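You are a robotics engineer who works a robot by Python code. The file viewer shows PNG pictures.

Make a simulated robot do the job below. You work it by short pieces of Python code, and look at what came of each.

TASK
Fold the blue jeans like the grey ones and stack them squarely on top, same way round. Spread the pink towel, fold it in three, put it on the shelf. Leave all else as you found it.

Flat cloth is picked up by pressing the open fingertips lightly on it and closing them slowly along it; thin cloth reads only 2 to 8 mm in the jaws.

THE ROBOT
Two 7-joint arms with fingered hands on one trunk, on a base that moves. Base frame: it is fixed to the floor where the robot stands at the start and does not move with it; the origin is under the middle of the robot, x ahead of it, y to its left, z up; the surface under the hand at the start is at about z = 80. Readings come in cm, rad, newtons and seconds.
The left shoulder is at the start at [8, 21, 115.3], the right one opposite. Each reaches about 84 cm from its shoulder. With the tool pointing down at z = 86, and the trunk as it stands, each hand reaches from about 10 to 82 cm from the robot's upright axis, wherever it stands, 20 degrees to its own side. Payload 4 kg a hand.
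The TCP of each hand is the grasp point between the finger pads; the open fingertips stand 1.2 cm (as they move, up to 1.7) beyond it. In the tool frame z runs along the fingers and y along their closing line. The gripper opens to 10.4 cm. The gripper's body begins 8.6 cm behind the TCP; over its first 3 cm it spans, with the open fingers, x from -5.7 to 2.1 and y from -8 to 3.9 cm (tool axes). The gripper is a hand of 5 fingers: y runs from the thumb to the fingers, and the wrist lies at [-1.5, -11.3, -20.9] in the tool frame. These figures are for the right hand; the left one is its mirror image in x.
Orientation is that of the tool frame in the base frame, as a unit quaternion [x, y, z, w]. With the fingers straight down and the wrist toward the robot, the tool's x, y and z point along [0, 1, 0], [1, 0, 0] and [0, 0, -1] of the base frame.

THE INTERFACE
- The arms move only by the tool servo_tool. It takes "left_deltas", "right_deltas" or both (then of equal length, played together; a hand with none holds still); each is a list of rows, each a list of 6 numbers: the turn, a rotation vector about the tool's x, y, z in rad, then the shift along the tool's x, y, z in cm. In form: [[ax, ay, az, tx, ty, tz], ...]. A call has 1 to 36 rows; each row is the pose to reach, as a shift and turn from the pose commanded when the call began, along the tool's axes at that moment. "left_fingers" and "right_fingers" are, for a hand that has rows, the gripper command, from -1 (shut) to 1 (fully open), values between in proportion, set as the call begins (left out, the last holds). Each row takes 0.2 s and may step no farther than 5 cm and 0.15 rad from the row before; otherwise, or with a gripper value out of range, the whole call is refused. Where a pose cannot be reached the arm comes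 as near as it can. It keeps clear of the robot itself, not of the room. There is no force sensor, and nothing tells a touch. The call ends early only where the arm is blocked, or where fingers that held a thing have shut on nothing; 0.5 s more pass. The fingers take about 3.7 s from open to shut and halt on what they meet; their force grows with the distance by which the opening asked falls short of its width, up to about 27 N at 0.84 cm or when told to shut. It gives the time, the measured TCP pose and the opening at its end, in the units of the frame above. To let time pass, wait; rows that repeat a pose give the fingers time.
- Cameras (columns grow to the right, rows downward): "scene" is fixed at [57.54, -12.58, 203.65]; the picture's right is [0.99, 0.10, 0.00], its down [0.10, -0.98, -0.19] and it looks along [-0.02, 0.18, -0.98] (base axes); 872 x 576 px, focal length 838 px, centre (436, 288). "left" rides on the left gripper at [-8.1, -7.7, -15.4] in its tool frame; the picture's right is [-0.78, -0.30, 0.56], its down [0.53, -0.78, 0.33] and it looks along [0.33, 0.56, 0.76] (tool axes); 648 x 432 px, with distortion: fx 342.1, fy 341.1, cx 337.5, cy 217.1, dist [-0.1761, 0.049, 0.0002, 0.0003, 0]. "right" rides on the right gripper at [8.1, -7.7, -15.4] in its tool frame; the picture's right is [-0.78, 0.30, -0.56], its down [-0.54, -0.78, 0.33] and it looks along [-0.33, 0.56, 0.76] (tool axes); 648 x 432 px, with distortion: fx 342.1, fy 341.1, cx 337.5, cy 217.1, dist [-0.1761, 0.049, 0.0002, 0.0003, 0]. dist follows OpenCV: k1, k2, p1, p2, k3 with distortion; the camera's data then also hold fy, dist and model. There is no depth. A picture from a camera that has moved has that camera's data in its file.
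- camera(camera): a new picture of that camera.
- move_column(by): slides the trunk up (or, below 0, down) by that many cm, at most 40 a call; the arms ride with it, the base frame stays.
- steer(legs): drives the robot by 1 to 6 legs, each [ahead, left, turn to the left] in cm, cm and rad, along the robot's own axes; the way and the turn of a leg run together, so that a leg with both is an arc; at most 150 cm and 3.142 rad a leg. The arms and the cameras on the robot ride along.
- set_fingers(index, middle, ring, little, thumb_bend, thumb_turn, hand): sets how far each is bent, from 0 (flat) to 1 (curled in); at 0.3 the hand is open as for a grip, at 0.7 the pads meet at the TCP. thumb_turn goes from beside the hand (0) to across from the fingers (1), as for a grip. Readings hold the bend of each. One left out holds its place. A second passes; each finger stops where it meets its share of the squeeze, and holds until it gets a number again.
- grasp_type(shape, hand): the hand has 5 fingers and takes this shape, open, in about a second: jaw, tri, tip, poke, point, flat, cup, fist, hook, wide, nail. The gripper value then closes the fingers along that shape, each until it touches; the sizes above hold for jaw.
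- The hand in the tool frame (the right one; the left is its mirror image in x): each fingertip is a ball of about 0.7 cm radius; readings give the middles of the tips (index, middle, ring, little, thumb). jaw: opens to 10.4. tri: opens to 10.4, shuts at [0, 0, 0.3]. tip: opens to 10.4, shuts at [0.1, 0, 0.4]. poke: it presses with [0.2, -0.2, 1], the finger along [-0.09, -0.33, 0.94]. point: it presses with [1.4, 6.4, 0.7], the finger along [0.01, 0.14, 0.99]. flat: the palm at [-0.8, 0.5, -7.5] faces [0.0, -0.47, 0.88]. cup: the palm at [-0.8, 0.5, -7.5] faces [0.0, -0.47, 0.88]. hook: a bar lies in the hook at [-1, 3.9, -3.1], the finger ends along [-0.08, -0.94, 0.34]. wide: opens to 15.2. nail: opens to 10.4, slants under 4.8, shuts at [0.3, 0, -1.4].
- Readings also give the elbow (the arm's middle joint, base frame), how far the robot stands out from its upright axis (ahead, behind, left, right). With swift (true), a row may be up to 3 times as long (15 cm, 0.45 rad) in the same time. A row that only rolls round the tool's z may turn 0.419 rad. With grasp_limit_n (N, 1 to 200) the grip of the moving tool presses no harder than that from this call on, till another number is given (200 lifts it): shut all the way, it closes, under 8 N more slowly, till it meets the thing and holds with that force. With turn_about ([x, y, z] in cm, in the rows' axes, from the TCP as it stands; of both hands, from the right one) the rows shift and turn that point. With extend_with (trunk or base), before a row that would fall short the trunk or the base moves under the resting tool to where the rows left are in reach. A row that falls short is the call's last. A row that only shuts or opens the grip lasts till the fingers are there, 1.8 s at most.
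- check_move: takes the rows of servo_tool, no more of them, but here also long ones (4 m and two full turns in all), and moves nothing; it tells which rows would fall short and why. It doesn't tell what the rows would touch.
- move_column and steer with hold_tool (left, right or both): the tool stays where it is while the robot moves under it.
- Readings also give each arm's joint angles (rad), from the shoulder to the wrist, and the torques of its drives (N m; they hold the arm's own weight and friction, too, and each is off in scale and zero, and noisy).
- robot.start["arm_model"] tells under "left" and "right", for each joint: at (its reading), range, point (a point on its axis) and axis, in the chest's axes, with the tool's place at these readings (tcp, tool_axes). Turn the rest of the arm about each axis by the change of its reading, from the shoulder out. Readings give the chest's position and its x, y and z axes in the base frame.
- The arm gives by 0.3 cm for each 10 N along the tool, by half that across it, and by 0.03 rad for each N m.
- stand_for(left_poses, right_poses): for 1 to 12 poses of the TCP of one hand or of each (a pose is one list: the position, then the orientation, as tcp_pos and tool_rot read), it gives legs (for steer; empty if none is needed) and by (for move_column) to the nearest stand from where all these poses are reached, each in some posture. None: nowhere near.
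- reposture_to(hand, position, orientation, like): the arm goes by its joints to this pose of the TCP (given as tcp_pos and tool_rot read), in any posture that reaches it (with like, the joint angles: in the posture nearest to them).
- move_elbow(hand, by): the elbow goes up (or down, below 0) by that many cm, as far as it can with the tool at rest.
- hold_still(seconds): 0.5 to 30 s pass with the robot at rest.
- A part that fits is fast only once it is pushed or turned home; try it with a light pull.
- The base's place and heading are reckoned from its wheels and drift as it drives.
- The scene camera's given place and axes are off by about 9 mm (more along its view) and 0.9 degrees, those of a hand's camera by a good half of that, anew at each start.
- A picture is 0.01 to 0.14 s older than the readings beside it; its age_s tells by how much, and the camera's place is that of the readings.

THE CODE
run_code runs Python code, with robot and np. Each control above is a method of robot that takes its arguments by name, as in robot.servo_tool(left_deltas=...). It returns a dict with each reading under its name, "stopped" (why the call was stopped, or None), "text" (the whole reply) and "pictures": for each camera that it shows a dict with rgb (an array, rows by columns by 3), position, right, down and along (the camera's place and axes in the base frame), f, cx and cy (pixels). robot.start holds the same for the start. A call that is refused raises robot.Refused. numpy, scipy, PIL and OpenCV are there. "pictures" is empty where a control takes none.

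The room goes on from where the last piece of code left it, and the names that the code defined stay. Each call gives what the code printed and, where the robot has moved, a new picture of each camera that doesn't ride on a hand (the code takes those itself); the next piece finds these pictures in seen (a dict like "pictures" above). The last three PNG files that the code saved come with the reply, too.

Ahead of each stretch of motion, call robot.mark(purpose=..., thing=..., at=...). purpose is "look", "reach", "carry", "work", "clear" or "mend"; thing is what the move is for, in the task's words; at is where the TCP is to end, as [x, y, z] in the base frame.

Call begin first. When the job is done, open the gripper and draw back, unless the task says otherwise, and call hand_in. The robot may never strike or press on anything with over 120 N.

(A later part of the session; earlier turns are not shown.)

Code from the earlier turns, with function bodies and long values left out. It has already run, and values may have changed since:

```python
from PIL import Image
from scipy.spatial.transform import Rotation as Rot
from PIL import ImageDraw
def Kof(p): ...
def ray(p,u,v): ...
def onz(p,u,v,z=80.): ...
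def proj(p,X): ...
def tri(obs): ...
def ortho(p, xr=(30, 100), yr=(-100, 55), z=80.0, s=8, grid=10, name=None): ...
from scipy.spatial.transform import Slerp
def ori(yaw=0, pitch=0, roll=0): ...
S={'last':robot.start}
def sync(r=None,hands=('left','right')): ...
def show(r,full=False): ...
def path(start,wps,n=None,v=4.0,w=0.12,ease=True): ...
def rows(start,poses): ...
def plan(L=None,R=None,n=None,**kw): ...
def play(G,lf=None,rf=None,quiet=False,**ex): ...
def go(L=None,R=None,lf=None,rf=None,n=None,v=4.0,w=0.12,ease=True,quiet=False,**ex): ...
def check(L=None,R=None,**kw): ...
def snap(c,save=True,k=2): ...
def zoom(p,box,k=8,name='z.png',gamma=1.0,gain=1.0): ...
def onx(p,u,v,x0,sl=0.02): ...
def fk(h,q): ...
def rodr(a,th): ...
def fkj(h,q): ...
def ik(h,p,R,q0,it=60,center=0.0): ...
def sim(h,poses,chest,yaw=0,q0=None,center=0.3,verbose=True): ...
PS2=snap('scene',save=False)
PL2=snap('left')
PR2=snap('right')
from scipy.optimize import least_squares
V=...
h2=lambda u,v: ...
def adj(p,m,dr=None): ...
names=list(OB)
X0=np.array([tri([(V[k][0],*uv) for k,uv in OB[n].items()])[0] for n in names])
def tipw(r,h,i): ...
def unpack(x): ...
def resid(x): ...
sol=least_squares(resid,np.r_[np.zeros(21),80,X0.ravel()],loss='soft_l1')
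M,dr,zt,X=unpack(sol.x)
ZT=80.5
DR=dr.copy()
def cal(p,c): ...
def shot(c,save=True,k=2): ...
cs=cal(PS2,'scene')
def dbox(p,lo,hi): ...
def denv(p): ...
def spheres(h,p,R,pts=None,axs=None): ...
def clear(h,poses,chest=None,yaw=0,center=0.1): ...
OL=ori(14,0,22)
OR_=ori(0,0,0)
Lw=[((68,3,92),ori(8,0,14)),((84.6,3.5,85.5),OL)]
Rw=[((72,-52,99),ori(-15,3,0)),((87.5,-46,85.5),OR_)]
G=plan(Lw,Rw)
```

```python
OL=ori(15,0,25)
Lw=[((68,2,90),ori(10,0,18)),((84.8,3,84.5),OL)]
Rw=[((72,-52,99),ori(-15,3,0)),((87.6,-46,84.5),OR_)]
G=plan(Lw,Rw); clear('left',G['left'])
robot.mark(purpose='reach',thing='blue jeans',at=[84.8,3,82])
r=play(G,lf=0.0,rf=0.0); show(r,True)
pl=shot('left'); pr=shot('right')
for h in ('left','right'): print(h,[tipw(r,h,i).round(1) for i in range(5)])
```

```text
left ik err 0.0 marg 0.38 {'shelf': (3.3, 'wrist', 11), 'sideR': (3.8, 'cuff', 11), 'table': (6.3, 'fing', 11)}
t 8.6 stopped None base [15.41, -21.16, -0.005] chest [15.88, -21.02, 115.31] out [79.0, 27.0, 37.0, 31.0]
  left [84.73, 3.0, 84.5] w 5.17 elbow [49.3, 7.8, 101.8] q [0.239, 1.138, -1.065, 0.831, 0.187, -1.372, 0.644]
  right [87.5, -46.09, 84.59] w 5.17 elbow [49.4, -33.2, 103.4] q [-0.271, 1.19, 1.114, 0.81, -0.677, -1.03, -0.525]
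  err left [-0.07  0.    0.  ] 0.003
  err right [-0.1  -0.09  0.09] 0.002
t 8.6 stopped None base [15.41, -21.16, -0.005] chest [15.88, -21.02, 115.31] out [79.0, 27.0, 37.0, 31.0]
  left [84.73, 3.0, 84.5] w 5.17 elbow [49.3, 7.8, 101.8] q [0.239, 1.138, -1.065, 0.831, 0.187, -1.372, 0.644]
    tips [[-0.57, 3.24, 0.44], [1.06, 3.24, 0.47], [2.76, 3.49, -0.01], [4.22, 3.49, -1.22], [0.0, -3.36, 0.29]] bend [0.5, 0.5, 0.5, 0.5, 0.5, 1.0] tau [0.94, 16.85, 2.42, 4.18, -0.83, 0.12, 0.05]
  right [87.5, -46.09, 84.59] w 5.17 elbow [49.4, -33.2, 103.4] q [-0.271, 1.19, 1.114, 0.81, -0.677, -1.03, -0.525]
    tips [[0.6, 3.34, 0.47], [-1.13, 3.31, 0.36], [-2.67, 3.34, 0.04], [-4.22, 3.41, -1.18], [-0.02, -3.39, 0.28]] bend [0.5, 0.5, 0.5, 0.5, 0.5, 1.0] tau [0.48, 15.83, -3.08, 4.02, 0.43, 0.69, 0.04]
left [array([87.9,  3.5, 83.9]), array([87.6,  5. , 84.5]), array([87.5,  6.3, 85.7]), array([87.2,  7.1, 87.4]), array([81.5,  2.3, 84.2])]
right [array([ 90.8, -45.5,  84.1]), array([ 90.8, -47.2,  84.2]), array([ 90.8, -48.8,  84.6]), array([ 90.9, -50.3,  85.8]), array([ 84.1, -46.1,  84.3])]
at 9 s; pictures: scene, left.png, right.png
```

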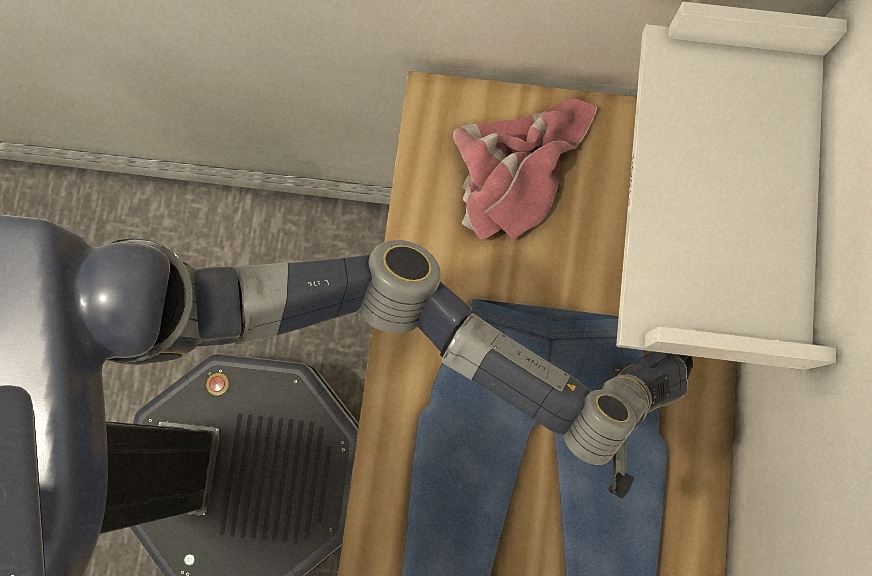

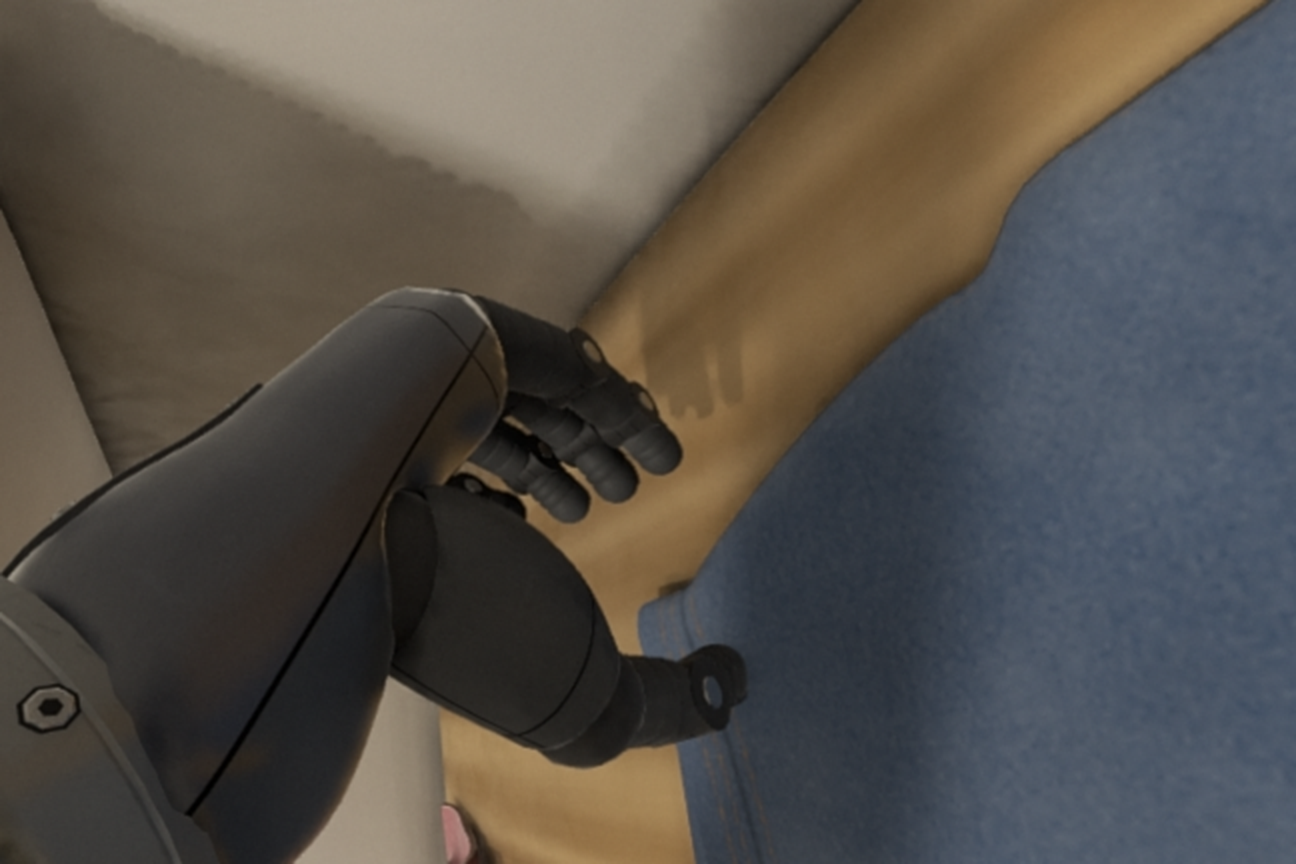

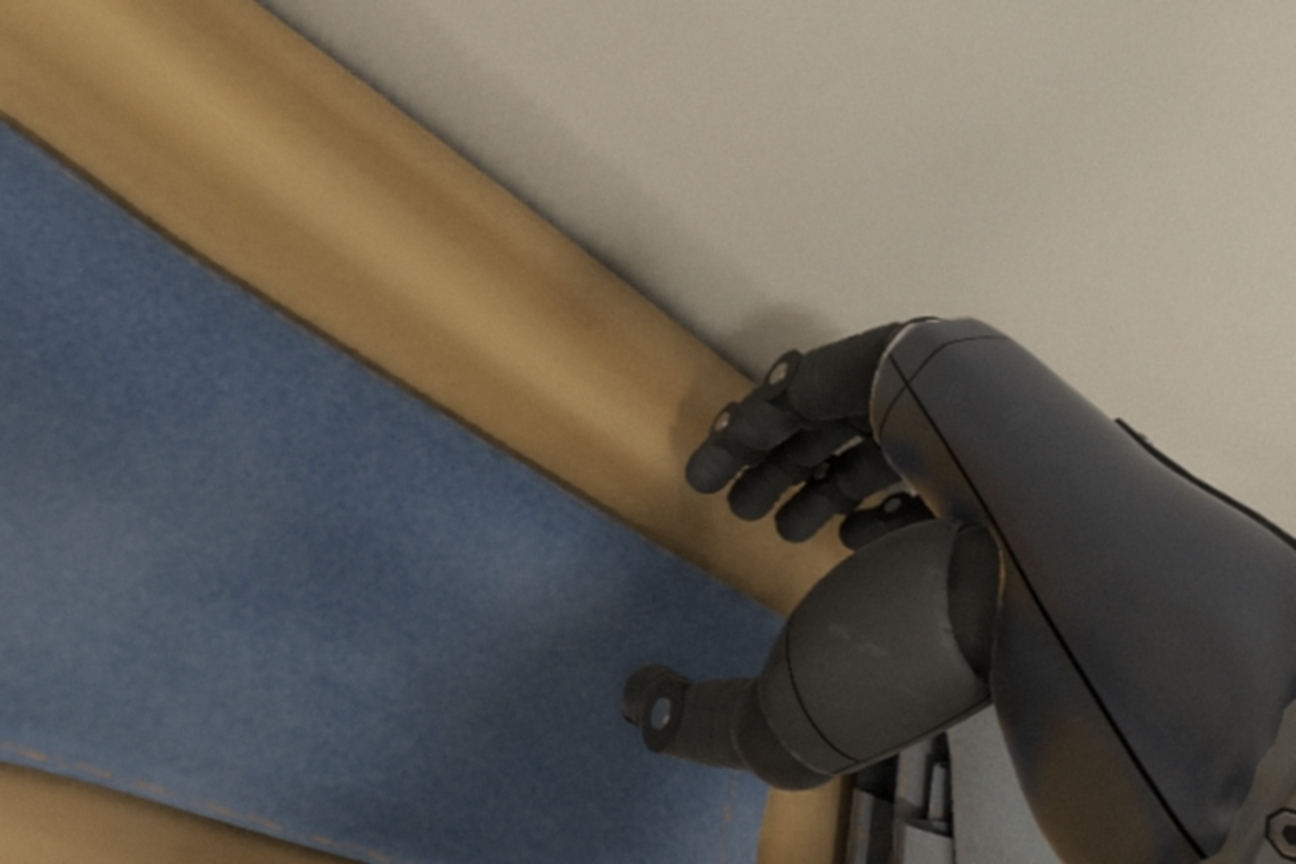

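```python
def feet(p,h,z,name,r=None,extra=()):
    r=r or S['last']; im=Image.fromarray(p['rgb']).resize((p['rgb'].shape[1]*2,p['rgb'].shape[0]*2),Image.LANCZOS); d=ImageDraw.Draw(im)
    for i in (0,1,2,4):
        t=tipw(r,h,i); a=np.array(proj(p,t))*2+.5; b=np.array(proj(p,[t[0],t[1],z]))*2+.5
        d.line([tuple(a),tuple(b)],fill='yellow'); d.ellipse([b[0]-4,b[1]-4,b[0]+4,b[1]+4],outline='red')
    for e in extra:
        b=np.array(proj(p,e))*2+.5; d.ellipse([b[0]-4,b[1]-4,b[0]+4,b[1]+4],outline='lime')
    im.save(name)
print(tri([(cal(PL2,'left'),*h2(776,289)),(pl,*h2(639,606))]),tri([(cal(PL2,'left'),*h2(808,265)),(pl,*h2(685,592))]),tri([(cal(PL2,'left'),*h2(954,95)),(pl,*h2(1022,188))]))
print('right edge',[onz(pr,*h2(u,v),81.1).round(1) for u,v in ((0,121),(400,390),(780,617),(772,790),(0,760))])
feet(pl,'left',81.1,'left.png'); feet(pr,'right',81.1,'right.png')
```

```text
(array([84.8 , 10.14, 81.33]), [0.1, 0.1]) (array([84.78,  7.35, 81.18]), [0.06, 0.06]) (array([90.29, -8.08, 80.55]), [0.02, 0.02])
right edge [array([ 89.4, -24.6,  81.1]), array([ 89.2, -37.4,  81.1]), array([ 89.5, -52.5,  81.1]), array([ 83.7, -54. ,  81.1]), array([ 77.1, -34.7,  81.1])]
at 9 s; pictures: left.png, right.png
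```

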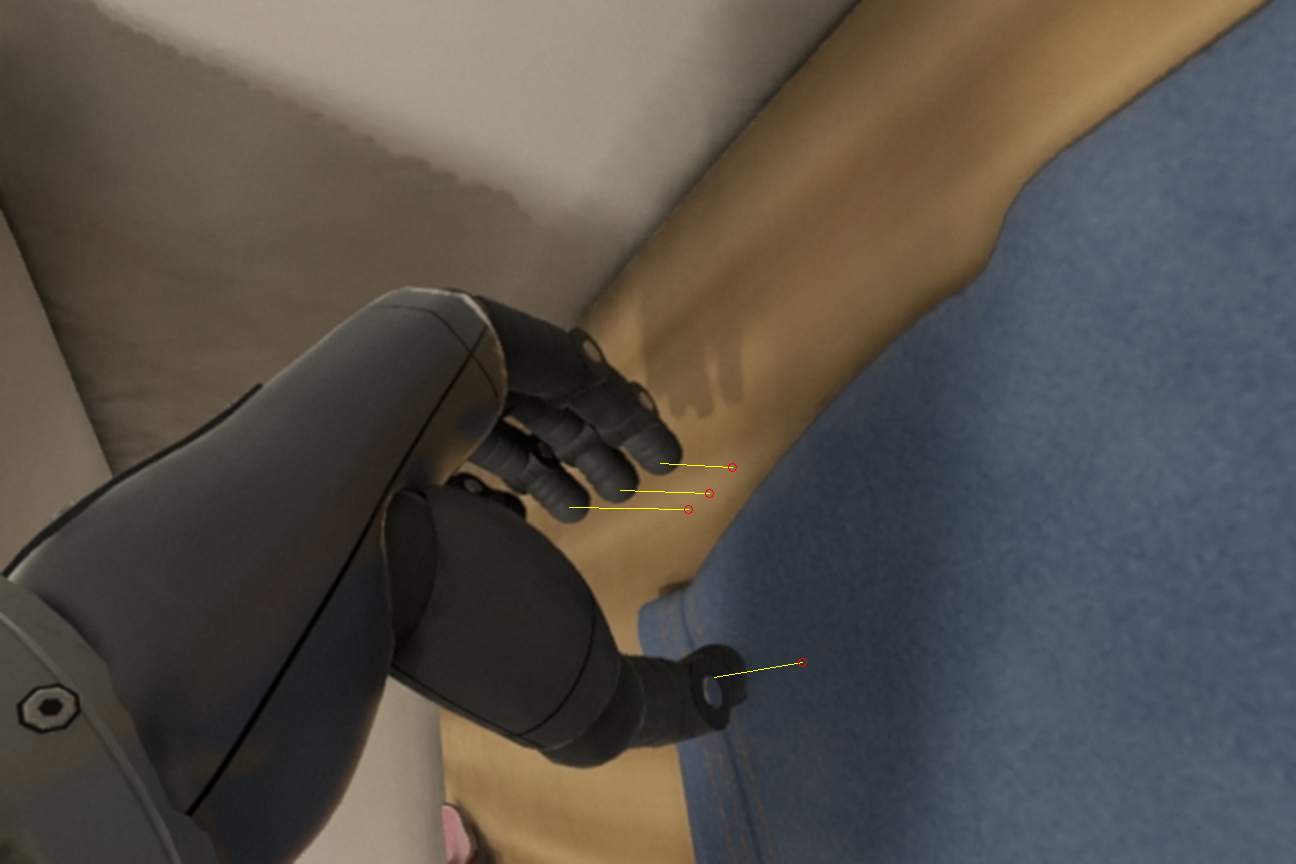

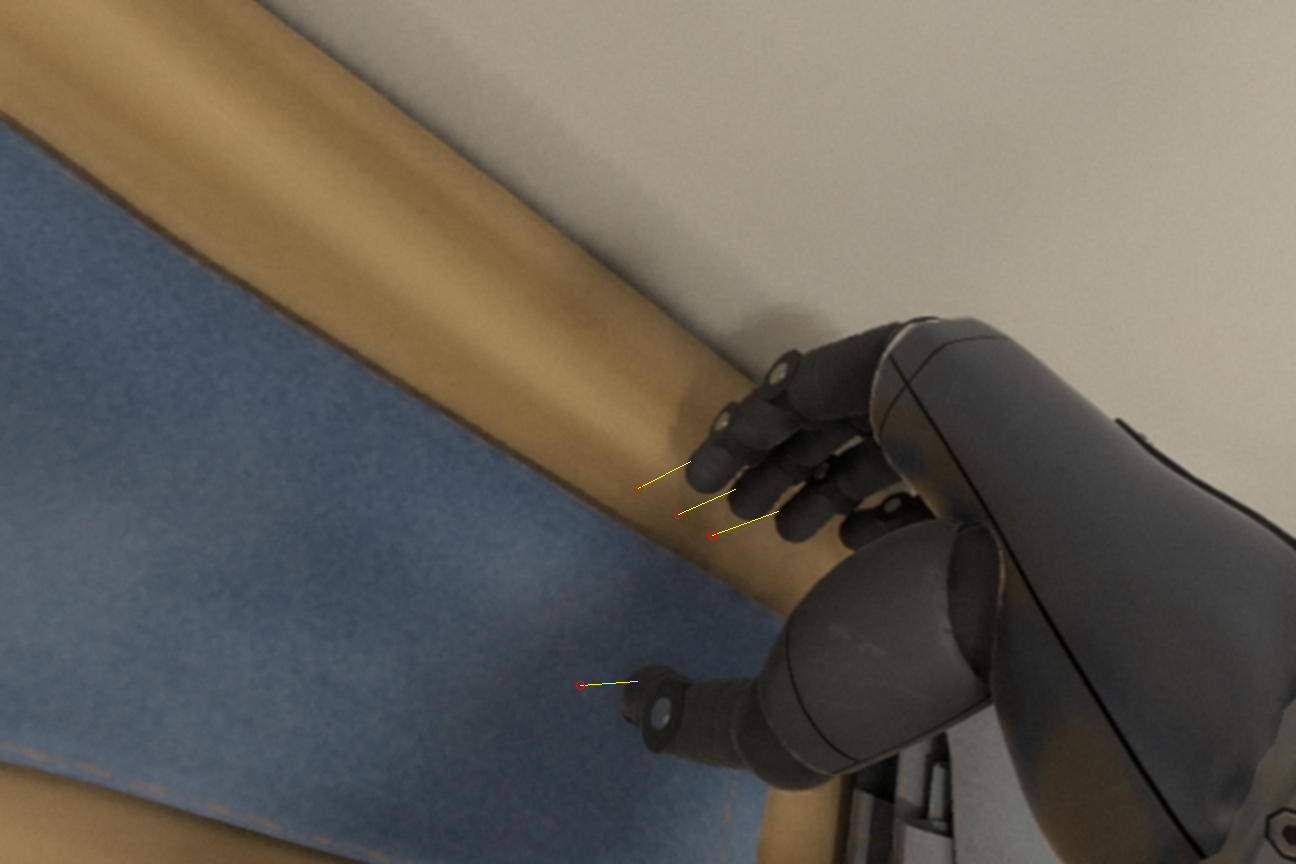

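```python
r0=S['last']
r=go([((84.9,3,81.5),OL)],[((87.6,-46,81.4),OR_)],n=3); show(r,True)
for h in ('left','right'): print(h,[tipw(r,h,i).round(2) for i in (0,1,4)], (np.array(r[h+'_joint torques'])-r0[h+'_joint torques']).round(1))
pl=shot('left'); pr=shot('right')
```

```text
t 10.4 stopped None base [15.42, -21.16, -0.005] chest [15.89, -21.02, 115.32] out [79.0, 27.0, 36.0, 31.0]
  left [84.77, 2.97, 81.55] w 5.17 elbow [48.9, 7.2, 100.9] q [0.22, 1.101, -1.072, 0.773, 0.162, -1.309, 0.672]
  right [87.48, -46.09, 81.49] w 5.17 elbow [49.1, -33.5, 102.5] q [-0.26, 1.157, 1.154, 0.763, -0.679, -0.955, -0.536]
  err left [-0.13 -0.03  0.05] 0.002
  err right [-0.12 -0.09  0.09] 0.002
t 10.4 stopped None base [15.42, -21.16, -0.005] chest [15.89, -21.02, 115.32] out [79.0, 27.0, 36.0, 31.0]
  left [84.77, 2.97, 81.55] w 5.17 elbow [48.9, 7.2, 100.9] q [0.22, 1.101, -1.072, 0.773, 0.162, -1.309, 0.672]
    tips [[-0.57, 3.24, 0.44], [1.06, 3.24, 0.47], [2.76, 3.49, -0.01], [4.22, 3.49, -1.22], [0.0, -3.36, 0.29]] bend [0.5, 0.5, 0.5, 0.5, 0.5, 1.0] tau [1.37, 15.71, 2.16, 4.69, -0.85, -0.04, 0.09]
  right [87.48, -46.09, 81.49] w 5.17 elbow [49.1, -33.5, 102.5] q [-0.26, 1.157, 1.154, 0.763, -0.679, -0.955, -0.536]
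    tips [[0.6, 3.34, 0.47], [-1.13, 3.31, 0.36], [-2.67, 3.34, 0.04], [-4.22, 3.41, -1.18], [-0.02, -3.39, 0.28]] bend [0.5, 0.5, 0.5, 0.5, 0.5, 1.0] tau [0.14, 16.41, -2.75, 4.42, 0.39, 0.68, 0.02]
left [array([87.99,  3.48, 80.91]), array([87.6 ,  4.92, 81.57]), array([81.49,  2.22, 81.29])] [ 0.4 -1.1 -0.3  0.5 -0.  -0.2  0. ]
right [array([ 90.82, -45.49,  81.02]), array([ 90.79, -47.22,  81.14]), array([ 84.09, -46.11,  81.21])] [-0.3  0.6  0.3  0.4 -0.  -0.  -0. ]
at 10 s; pictures: scene, left.png, right.png
```

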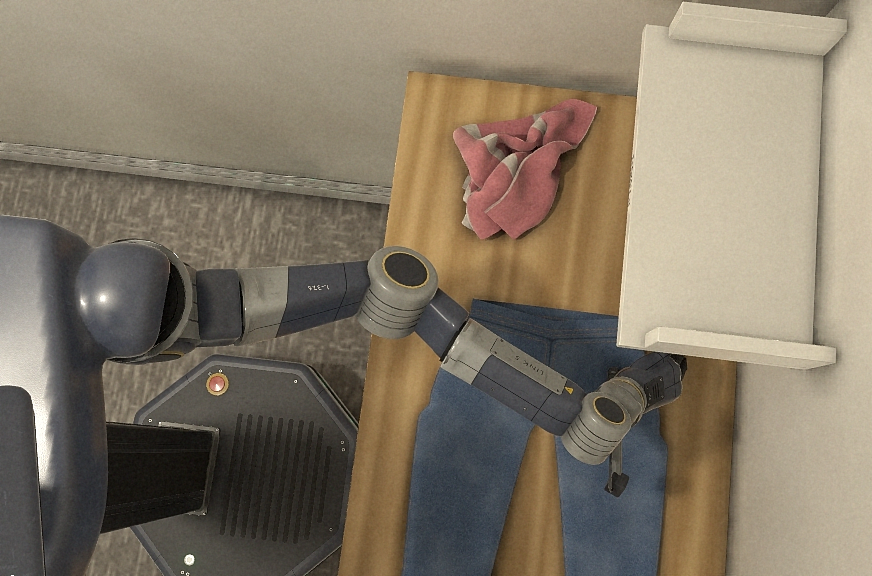

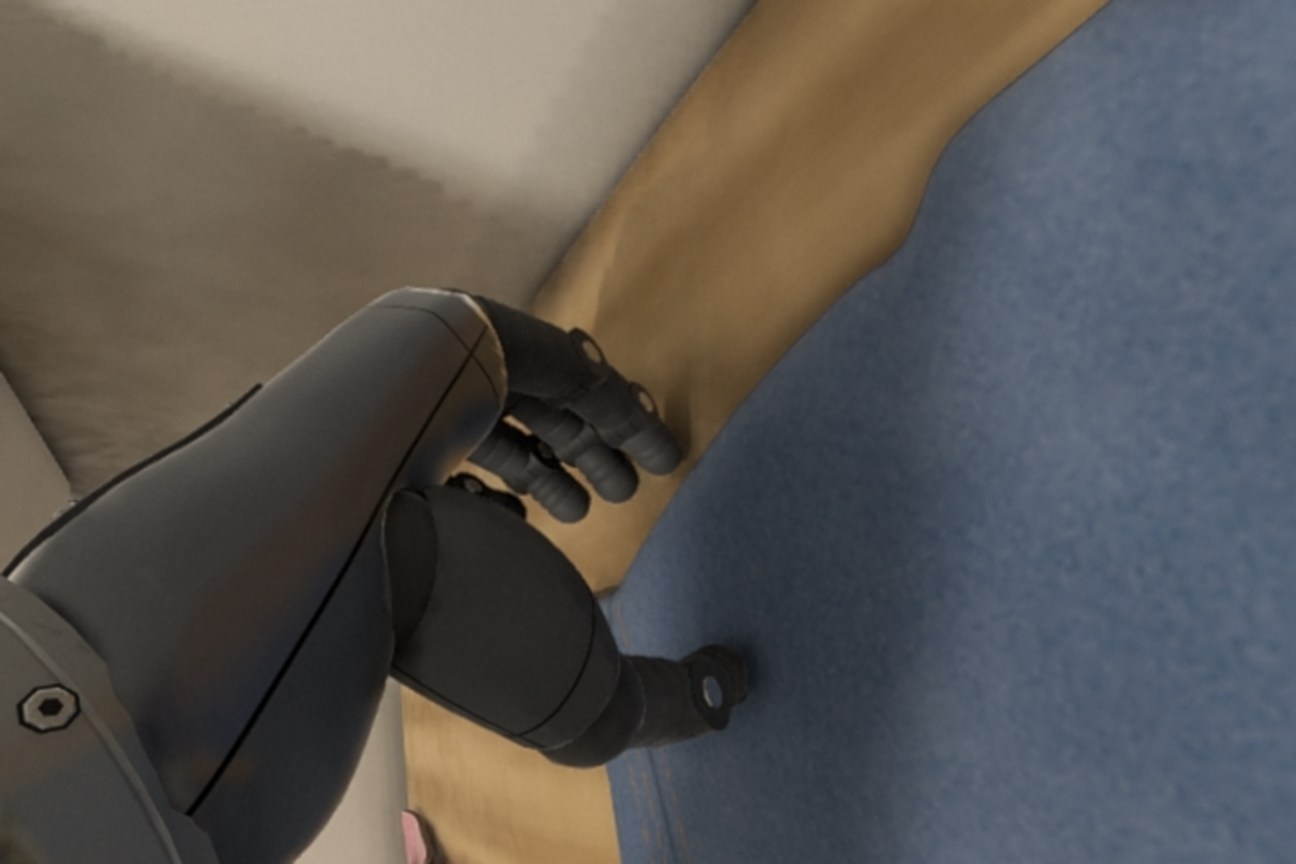

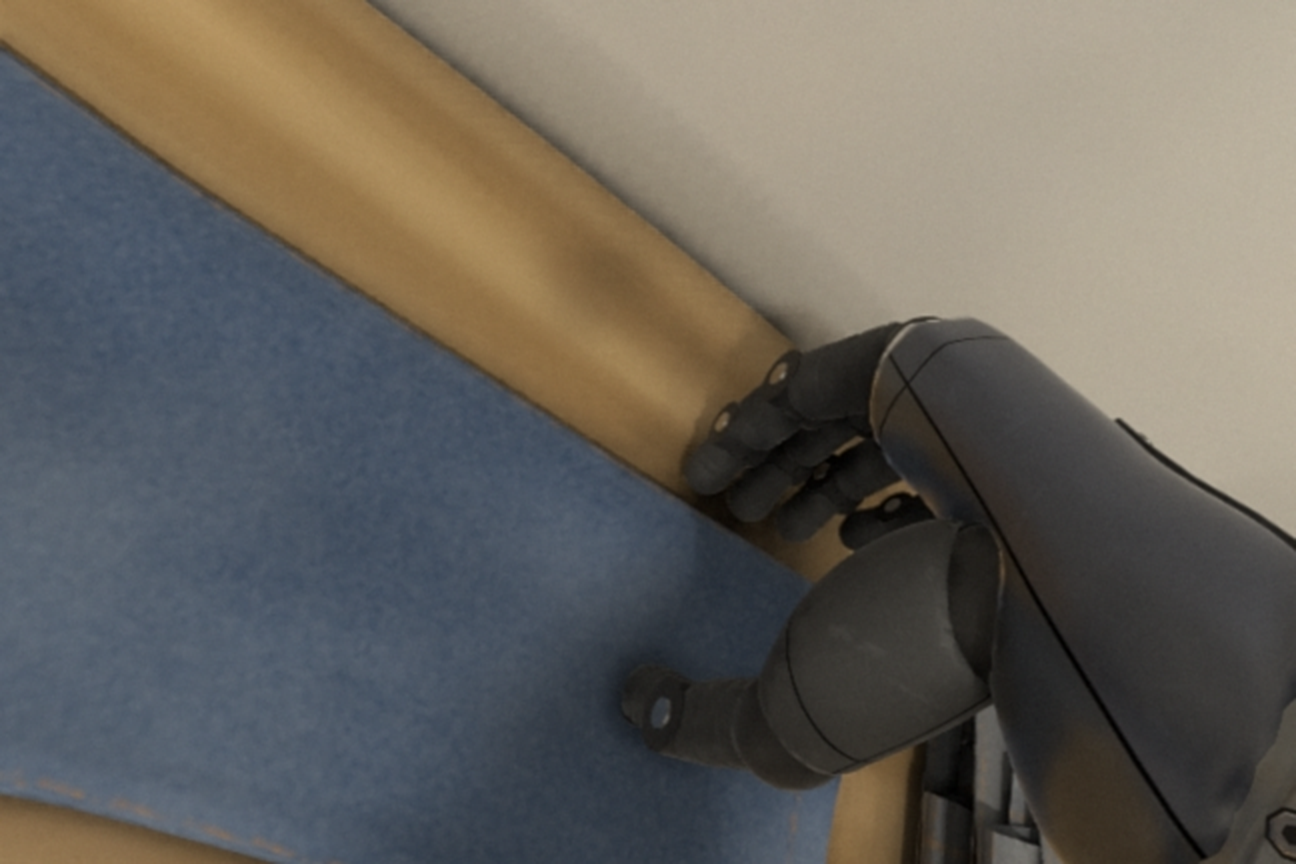

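```python
r0=S['last']
r=go([((84.9,3,81.05),OL)],[((87.6,-46,80.9),OR_)],n=1)
for h in ('left','right'): print(h,[tipw(r,h,i).round(2) for i in (0,1,4)], (np.array(r[h+'_joint torques'])-r0[h+'_joint torques']).round(1),r[h+'_fingertips'])
```

```text
t 10.9 stopped None base [15.42, -21.16, -0.005] chest [15.74, -21.04, 115.34] out [79.0, 27.0, 36.0, 31.0]
  left [84.79, 2.95, 81.46] w 5.17 elbow [48.9, 7.1, 100.9] q [0.216, 1.1, -1.072, 0.764, 0.157, -1.299, 0.675]
  right [87.4, -46.05, 81.3] w 5.13 elbow [49.1, -33.6, 102.4] q [-0.258, 1.154, 1.15, 0.756, -0.677, -0.948, -0.532]
  err left [-0.11 -0.05  0.41] 0.007
  err right [-0.2  -0.05  0.4 ] 0.002
left [array([88.04,  3.44, 80.85]), array([87.62,  4.9 , 81.51]), array([81.51,  2.21, 81.17])] [-0.7 -2.5 -0.5 -1.7  0.6 -0.   0. ] [[-0.6, 3.26, 0.42], [1.06, 3.24, 0.47], [2.76, 3.49, -0.01], [4.22, 3.49, -1.22], [0.0, -3.36, 0.29]]
right [array([ 90.74, -45.45,  80.83]), array([ 90.71, -47.18,  80.95]), array([ 84.14, -46.05,  80.96])] [ 0.5 -3.1  0.7 -1.3 -0.3 -0.3 -0. ] [[0.6, 3.34, 0.47], [-1.13, 3.31, 0.36], [-2.67, 3.34, 0.04], [-4.22, 3.41, -1.18], [0.0, -3.26, 0.34]]
at 11 s; pictures: scene
```

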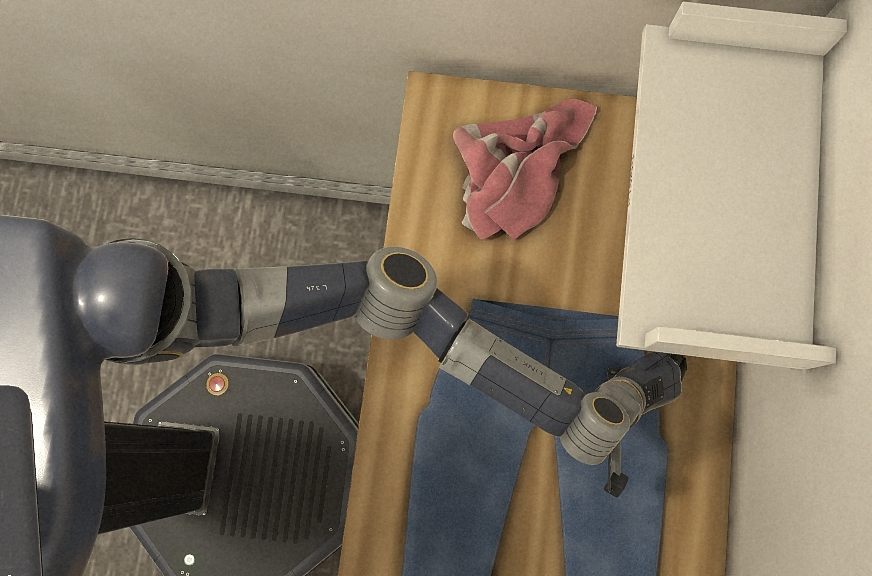

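```python
ZT=80.1
r=go([((84.9,3,81.15),OL)],[((87.6,-46,81.0),OR_)],n=10,lf=-1,rf=-1); show(r,True)
pl=shot('left'); pr=shot('right')
```

```text
t 15.8 stopped None base [15.42, -21.16, -0.005] chest [15.73, -21.03, 115.32] out [76.0, 27.0, 36.0, 31.0]
  left [84.82, 2.98, 81.62] w 0.0 elbow [49.0, 7.1, 100.9] q [0.216, 1.101, -1.07, 0.766, 0.157, -1.302, 0.674]
  right [87.38, -46.02, 81.24] w 0.0 elbow [49.1, -33.6, 102.4] q [-0.258, 1.152, 1.15, 0.754, -0.677, -0.948, -0.531]
  err left [-0.08 -0.02  0.47] 0.007
  err right [-0.22 -0.02  0.24] 0.002
t 15.8 stopped None base [15.42, -21.16, -0.005] chest [15.73, -21.03, 115.32] out [76.0, 27.0, 36.0, 31.0]
  left [84.82, 2.98, 81.62] w 0.0 elbow [49.0, 7.1, 100.9] q [0.216, 1.101, -1.07, 0.766, 0.157, -1.302, 0.674]
    tips [[-0.7, 0.68, 0.65], [1.11, -0.48, 0.26], [2.71, -0.05, 0.1], [4.32, 0.03, -1.12], [0.01, -0.35, 0.39]] bend [0.65, 0.73, 0.72, 0.72, 0.7, 1.0] tau [0.62, 12.17, 1.63, 3.47, 0.07, -0.1, 0.07]
  right [87.38, -46.02, 81.24] w 0.0 elbow [49.1, -33.6, 102.4] q [-0.258, 1.152, 1.15, 0.754, -0.677, -0.948, -0.531]
    tips [[0.6, -0.08, 0.33], [-0.93, -0.18, 0.35], [-2.67, 0.04, -0.1], [-4.34, 0.14, -1.2], [0.14, -1.59, 0.19]] bend [0.71, 0.72, 0.72, 0.72, 0.62, 1.0] tau [0.36, 13.79, -2.47, 3.62, 0.21, 0.61, 0.02]
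at 16 s; pictures: scene, left.png, right.png
```

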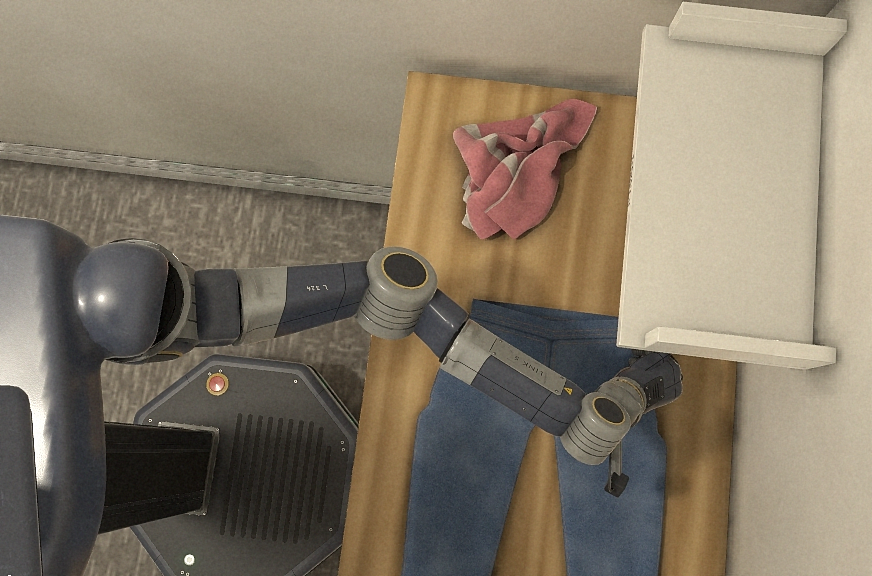

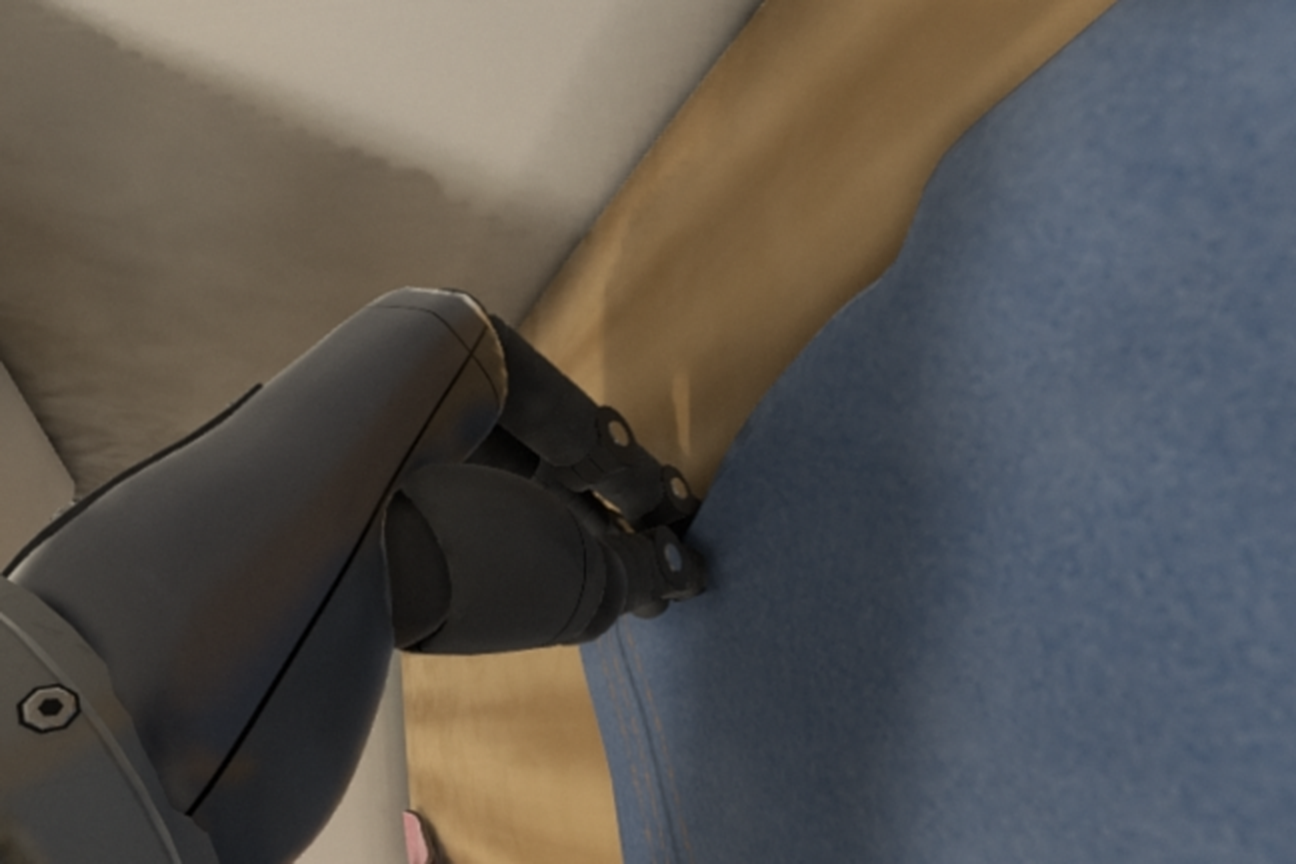

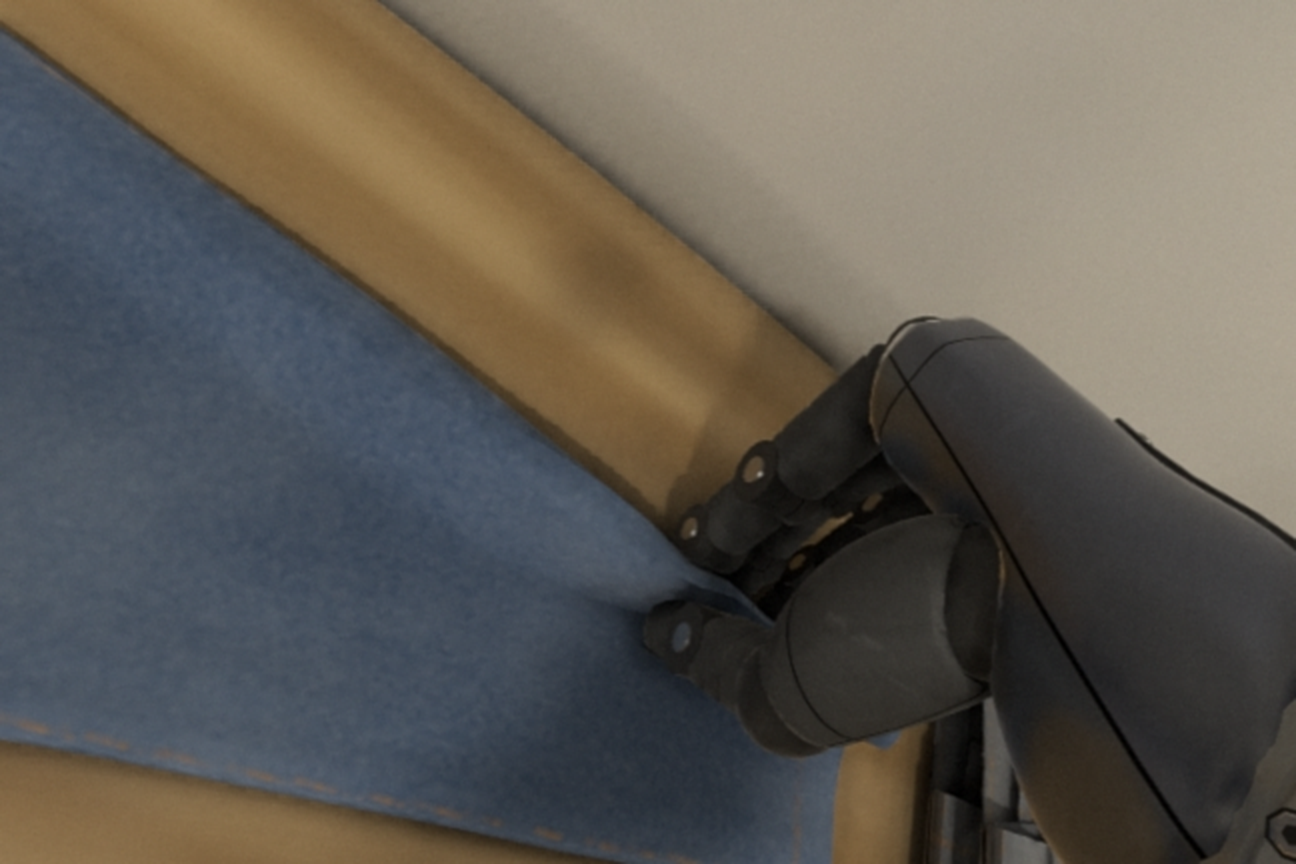

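```python
zoom(pl,(270,200,410,330),7,gamma=0.55,gain=1.4)
robot.mark(purpose='work',thing='blue jeans',at=[58,3,84])
r=go([((83.5,3,84.5),OL)],[((86.3,-46,85),OR_)],n=4,v=2); show(r,True)
pl=shot('left'); pr=shot('right')
```

```text
t 17.2 stopped None base [15.41, -21.16, -0.005] chest [15.9, -21.02, 115.32] out [75.0, 27.0, 38.0, 31.0]
  left [83.37, 3.02, 84.54] w 0.0 elbow [48.5, 8.5, 100.9] q [0.274, 1.103, -1.058, 0.92, 0.162, -1.419, 0.644]
  right [86.16, -46.04, 85.06] w 0.0 elbow [48.8, -32.0, 103.0] q [-0.318, 1.175, 1.136, 0.909, -0.667, -1.072, -0.564]
  err left [-0.13  0.02  0.04] 0.002
  err right [-0.14 -0.04  0.06] 0.002
t 17.2 stopped None base [15.41, -21.16, -0.005] chest [15.9, -21.02, 115.32] out [75.0, 27.0, 38.0, 31.0]
  left [83.37, 3.02, 84.54] w 0.0 elbow [48.5, 8.5, 100.9] q [0.274, 1.103, -1.058, 0.92, 0.162, -1.419, 0.644]
    tips [[-0.83, 0.9, 0.63], [0.92, -0.46, 0.15], [2.71, -0.05, 0.1], [4.32, 0.03, -1.12], [-0.18, -0.24, 0.44]] bend [0.63, 0.73, 0.72, 0.72, 0.7, 1.0] tau [1.42, 16.84, 2.63, 4.03, -0.97, -0.04, 0.01]
  right [86.16, -46.04, 85.06] w 0.0 elbow [48.8, -32.0, 103.0] q [-0.318, 1.175, 1.136, 0.909, -0.667, -1.072, -0.564]
    tips [[0.6, -0.08, 0.33], [-0.93, -0.18, 0.35], [-2.67, 0.04, -0.1], [-4.34, 0.14, -1.2], [0.14, -1.59, 0.19]] bend [0.71, 0.72, 0.72, 0.72, 0.62, 1.0] tau [1.42, 15.91, -3.25, 4.19, 0.23, 0.84, -0.01]
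at 17 s; pictures: scene, z.png, left.png, right.png
```

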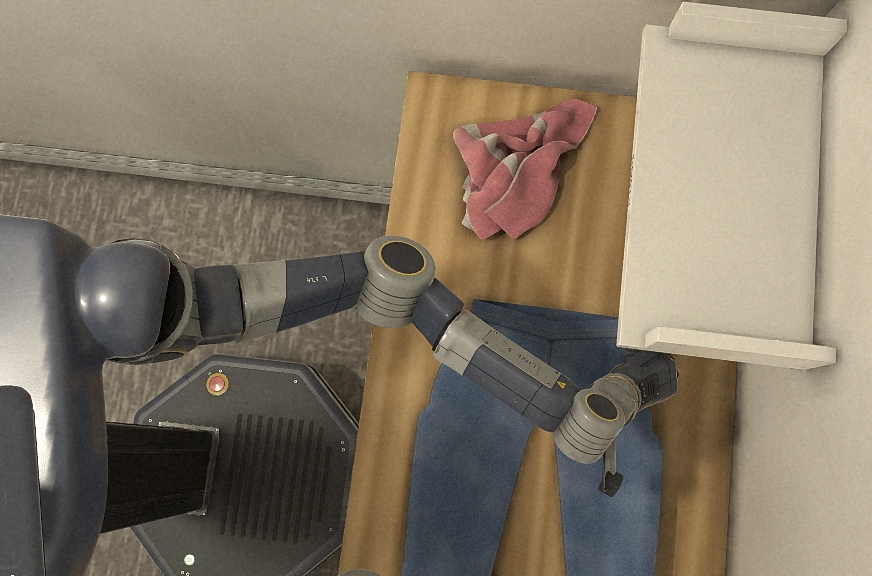

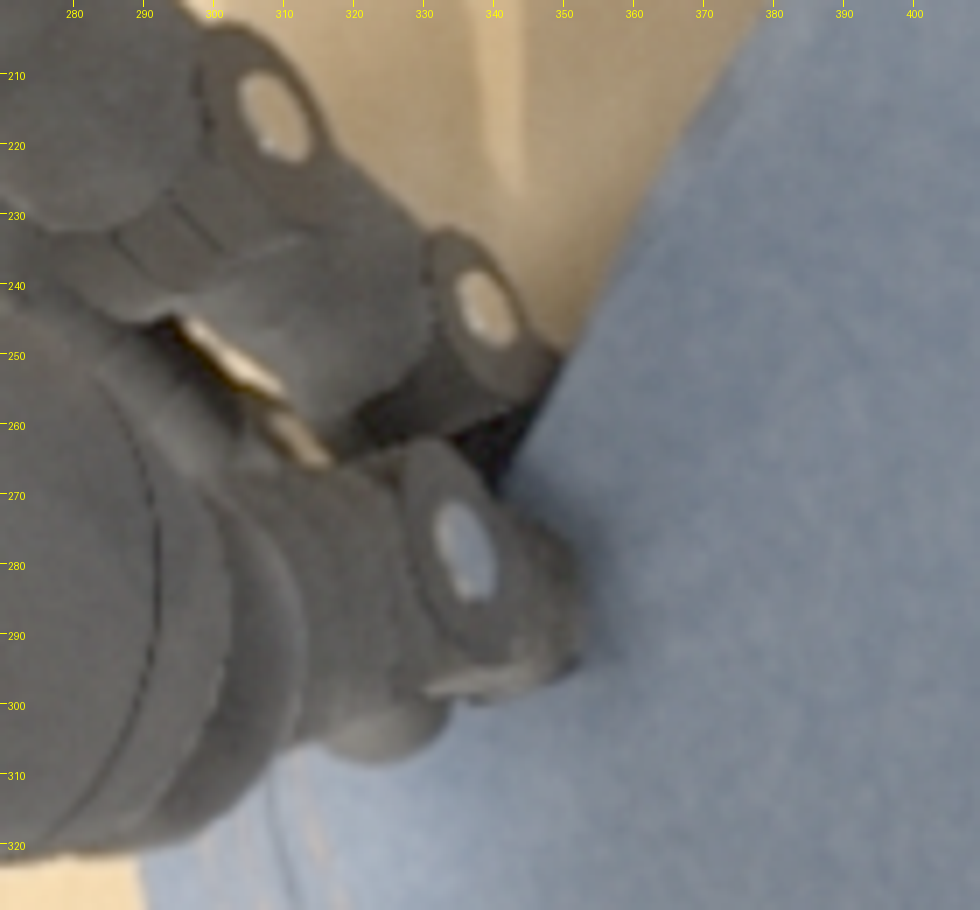

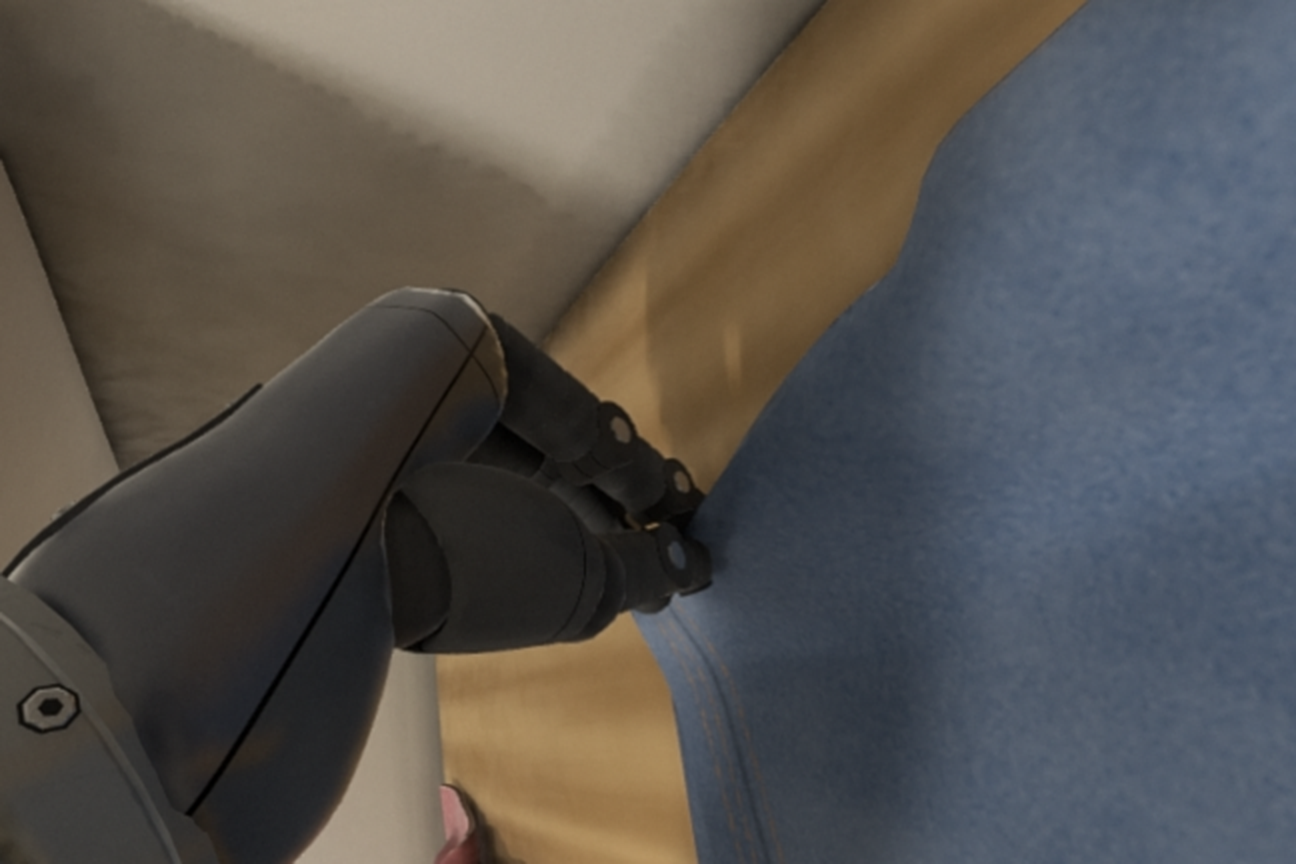

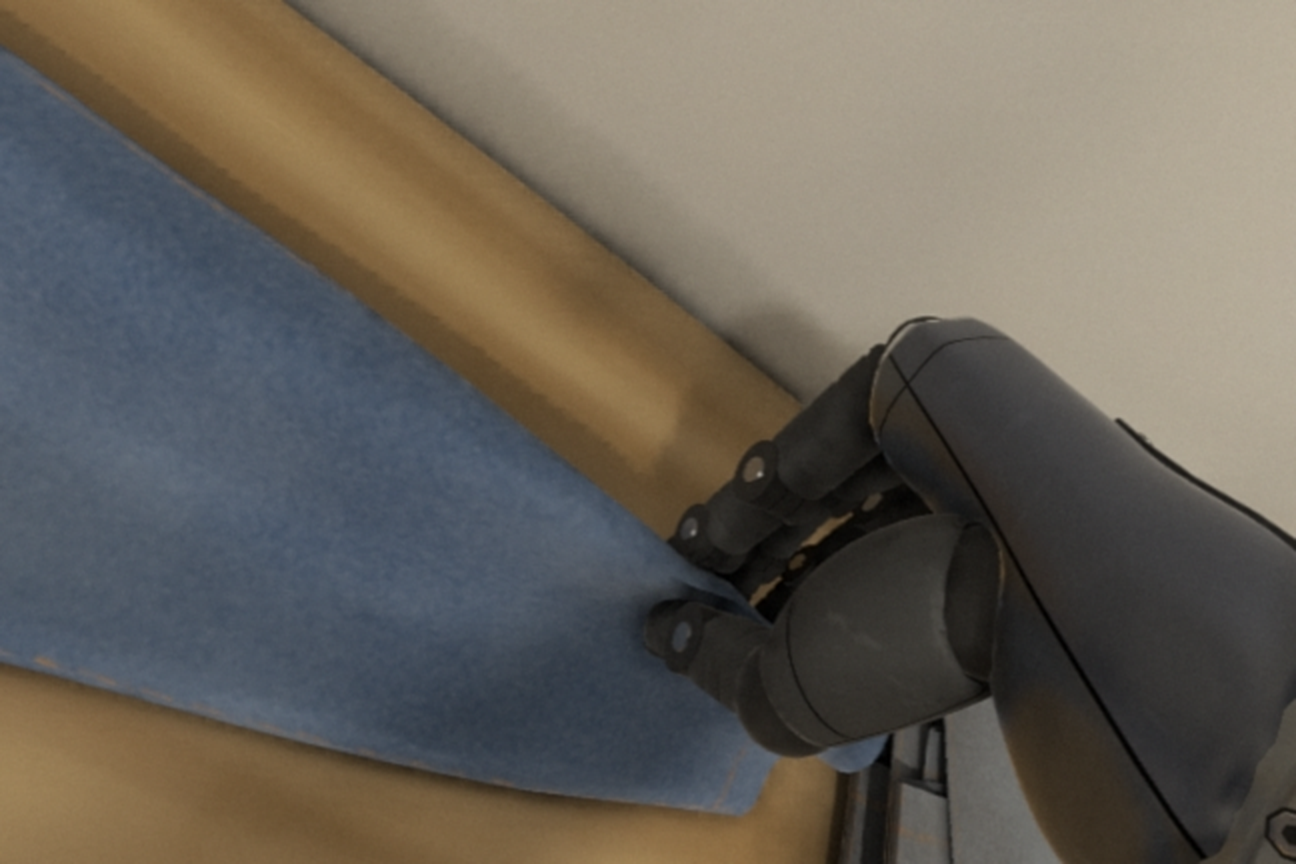

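```python
def arc(xc,rr,hh,y0,y1,z0,z1,o0,o1,angs):
    out=[]; sl=Slerp([0,1],Rot.concatenate([o0,o1]))
    for a in angs:
        s=(a-angs[0]+15)/(angs[-1]-angs[0]+15); t=np.radians(a)
        out.append(((xc+rr*np.cos(t),y0+(y1-y0)*s,z0+(z1-z0)*a/180+hh*np.sin(t)),sl(s)))
    return out
for pe in (25,32):
    Lw=[((79,3,89),ori(13,4,24)),((72,3.2,92),ori(8,12,20)),((64.5,3.5,90),ori(0,22,15)),((60,3.7,86.3),ori(-5,pe-2,12))]
    Rw=[((80.5,-46,92.5),ori(0,4,0)),((70.8,-45.7,96),ori(0,12,0)),((61,-45.4,93),ori(0,20,0)),((56,-45.3,87.5),ori(0,pe-2,0))]
    Le=[((58,3.7,83),ori(-5,pe,12))]; Re=[((53.8,-45.2,83),ori(0,pe,0))]
    G=plan(Lw+Le,Rw+Re,v=2.5); clear('left',G['left']); clear('right',G['right']); check(Lw+Le,Rw+Re,v=2.5)
```

```text
left ik err 0.0 marg 0.34 {'shelf': (1.0, 'palm', 4), 'sideR': (2.3, 'palm', 3), 'table': (3.8, 'thumb', 17)}
right ik err 0.0 marg 0.07 {'wallB': (6.7, 'fing', 0), 'table': (3.9, 'thumb', 17)}
18 rows: every row is in reach
left fingertips at the last pose, as now bent (base frame): [[58.9, 2.9, 82.8], [57.6, 4.7, 82.9], [57.9, 6.3, 83.5], [57.4, 7.7, 85.0], [57.8, 3.6, 82.6]]
right fingertips at the last pose, as now bent (base frame): [[53.7, -44.6, 82.8], [53.6, -46.2, 82.7], [53.6, -47.9, 83.1], [53.3, -49.5, 84.2], [52.3, -45.1, 82.2]]
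left ik err 0.0 marg 0.35 {'shelf': (1.0, 'palm', 4), 'sideR': (2.3, 'palm', 3), 'table': (3.1, 'thumb', 17)}
right ik err 3.4 marg 0.00 {'wallB': (6.7, 'fing', 0), 'table': (3.2, 'thumb', 17)}
18 rows: every row is in reach
left fingertips at the last pose, as now bent (base frame): [[58.9, 2.9, 82.9], [57.6, 4.7, 82.9], [57.8, 6.4, 83.5], [57.2, 7.7, 84.9], [57.9, 3.6, 82.6]]
right fingertips at the last pose, as now bent (base frame): [[53.7, -44.6, 82.8], [53.6, -46.2, 82.7], [53.6, -47.9, 83.1], [53.2, -49.5, 84.2], [52.4, -45.1, 82.0]]
at 17 s; pictures: scene
```

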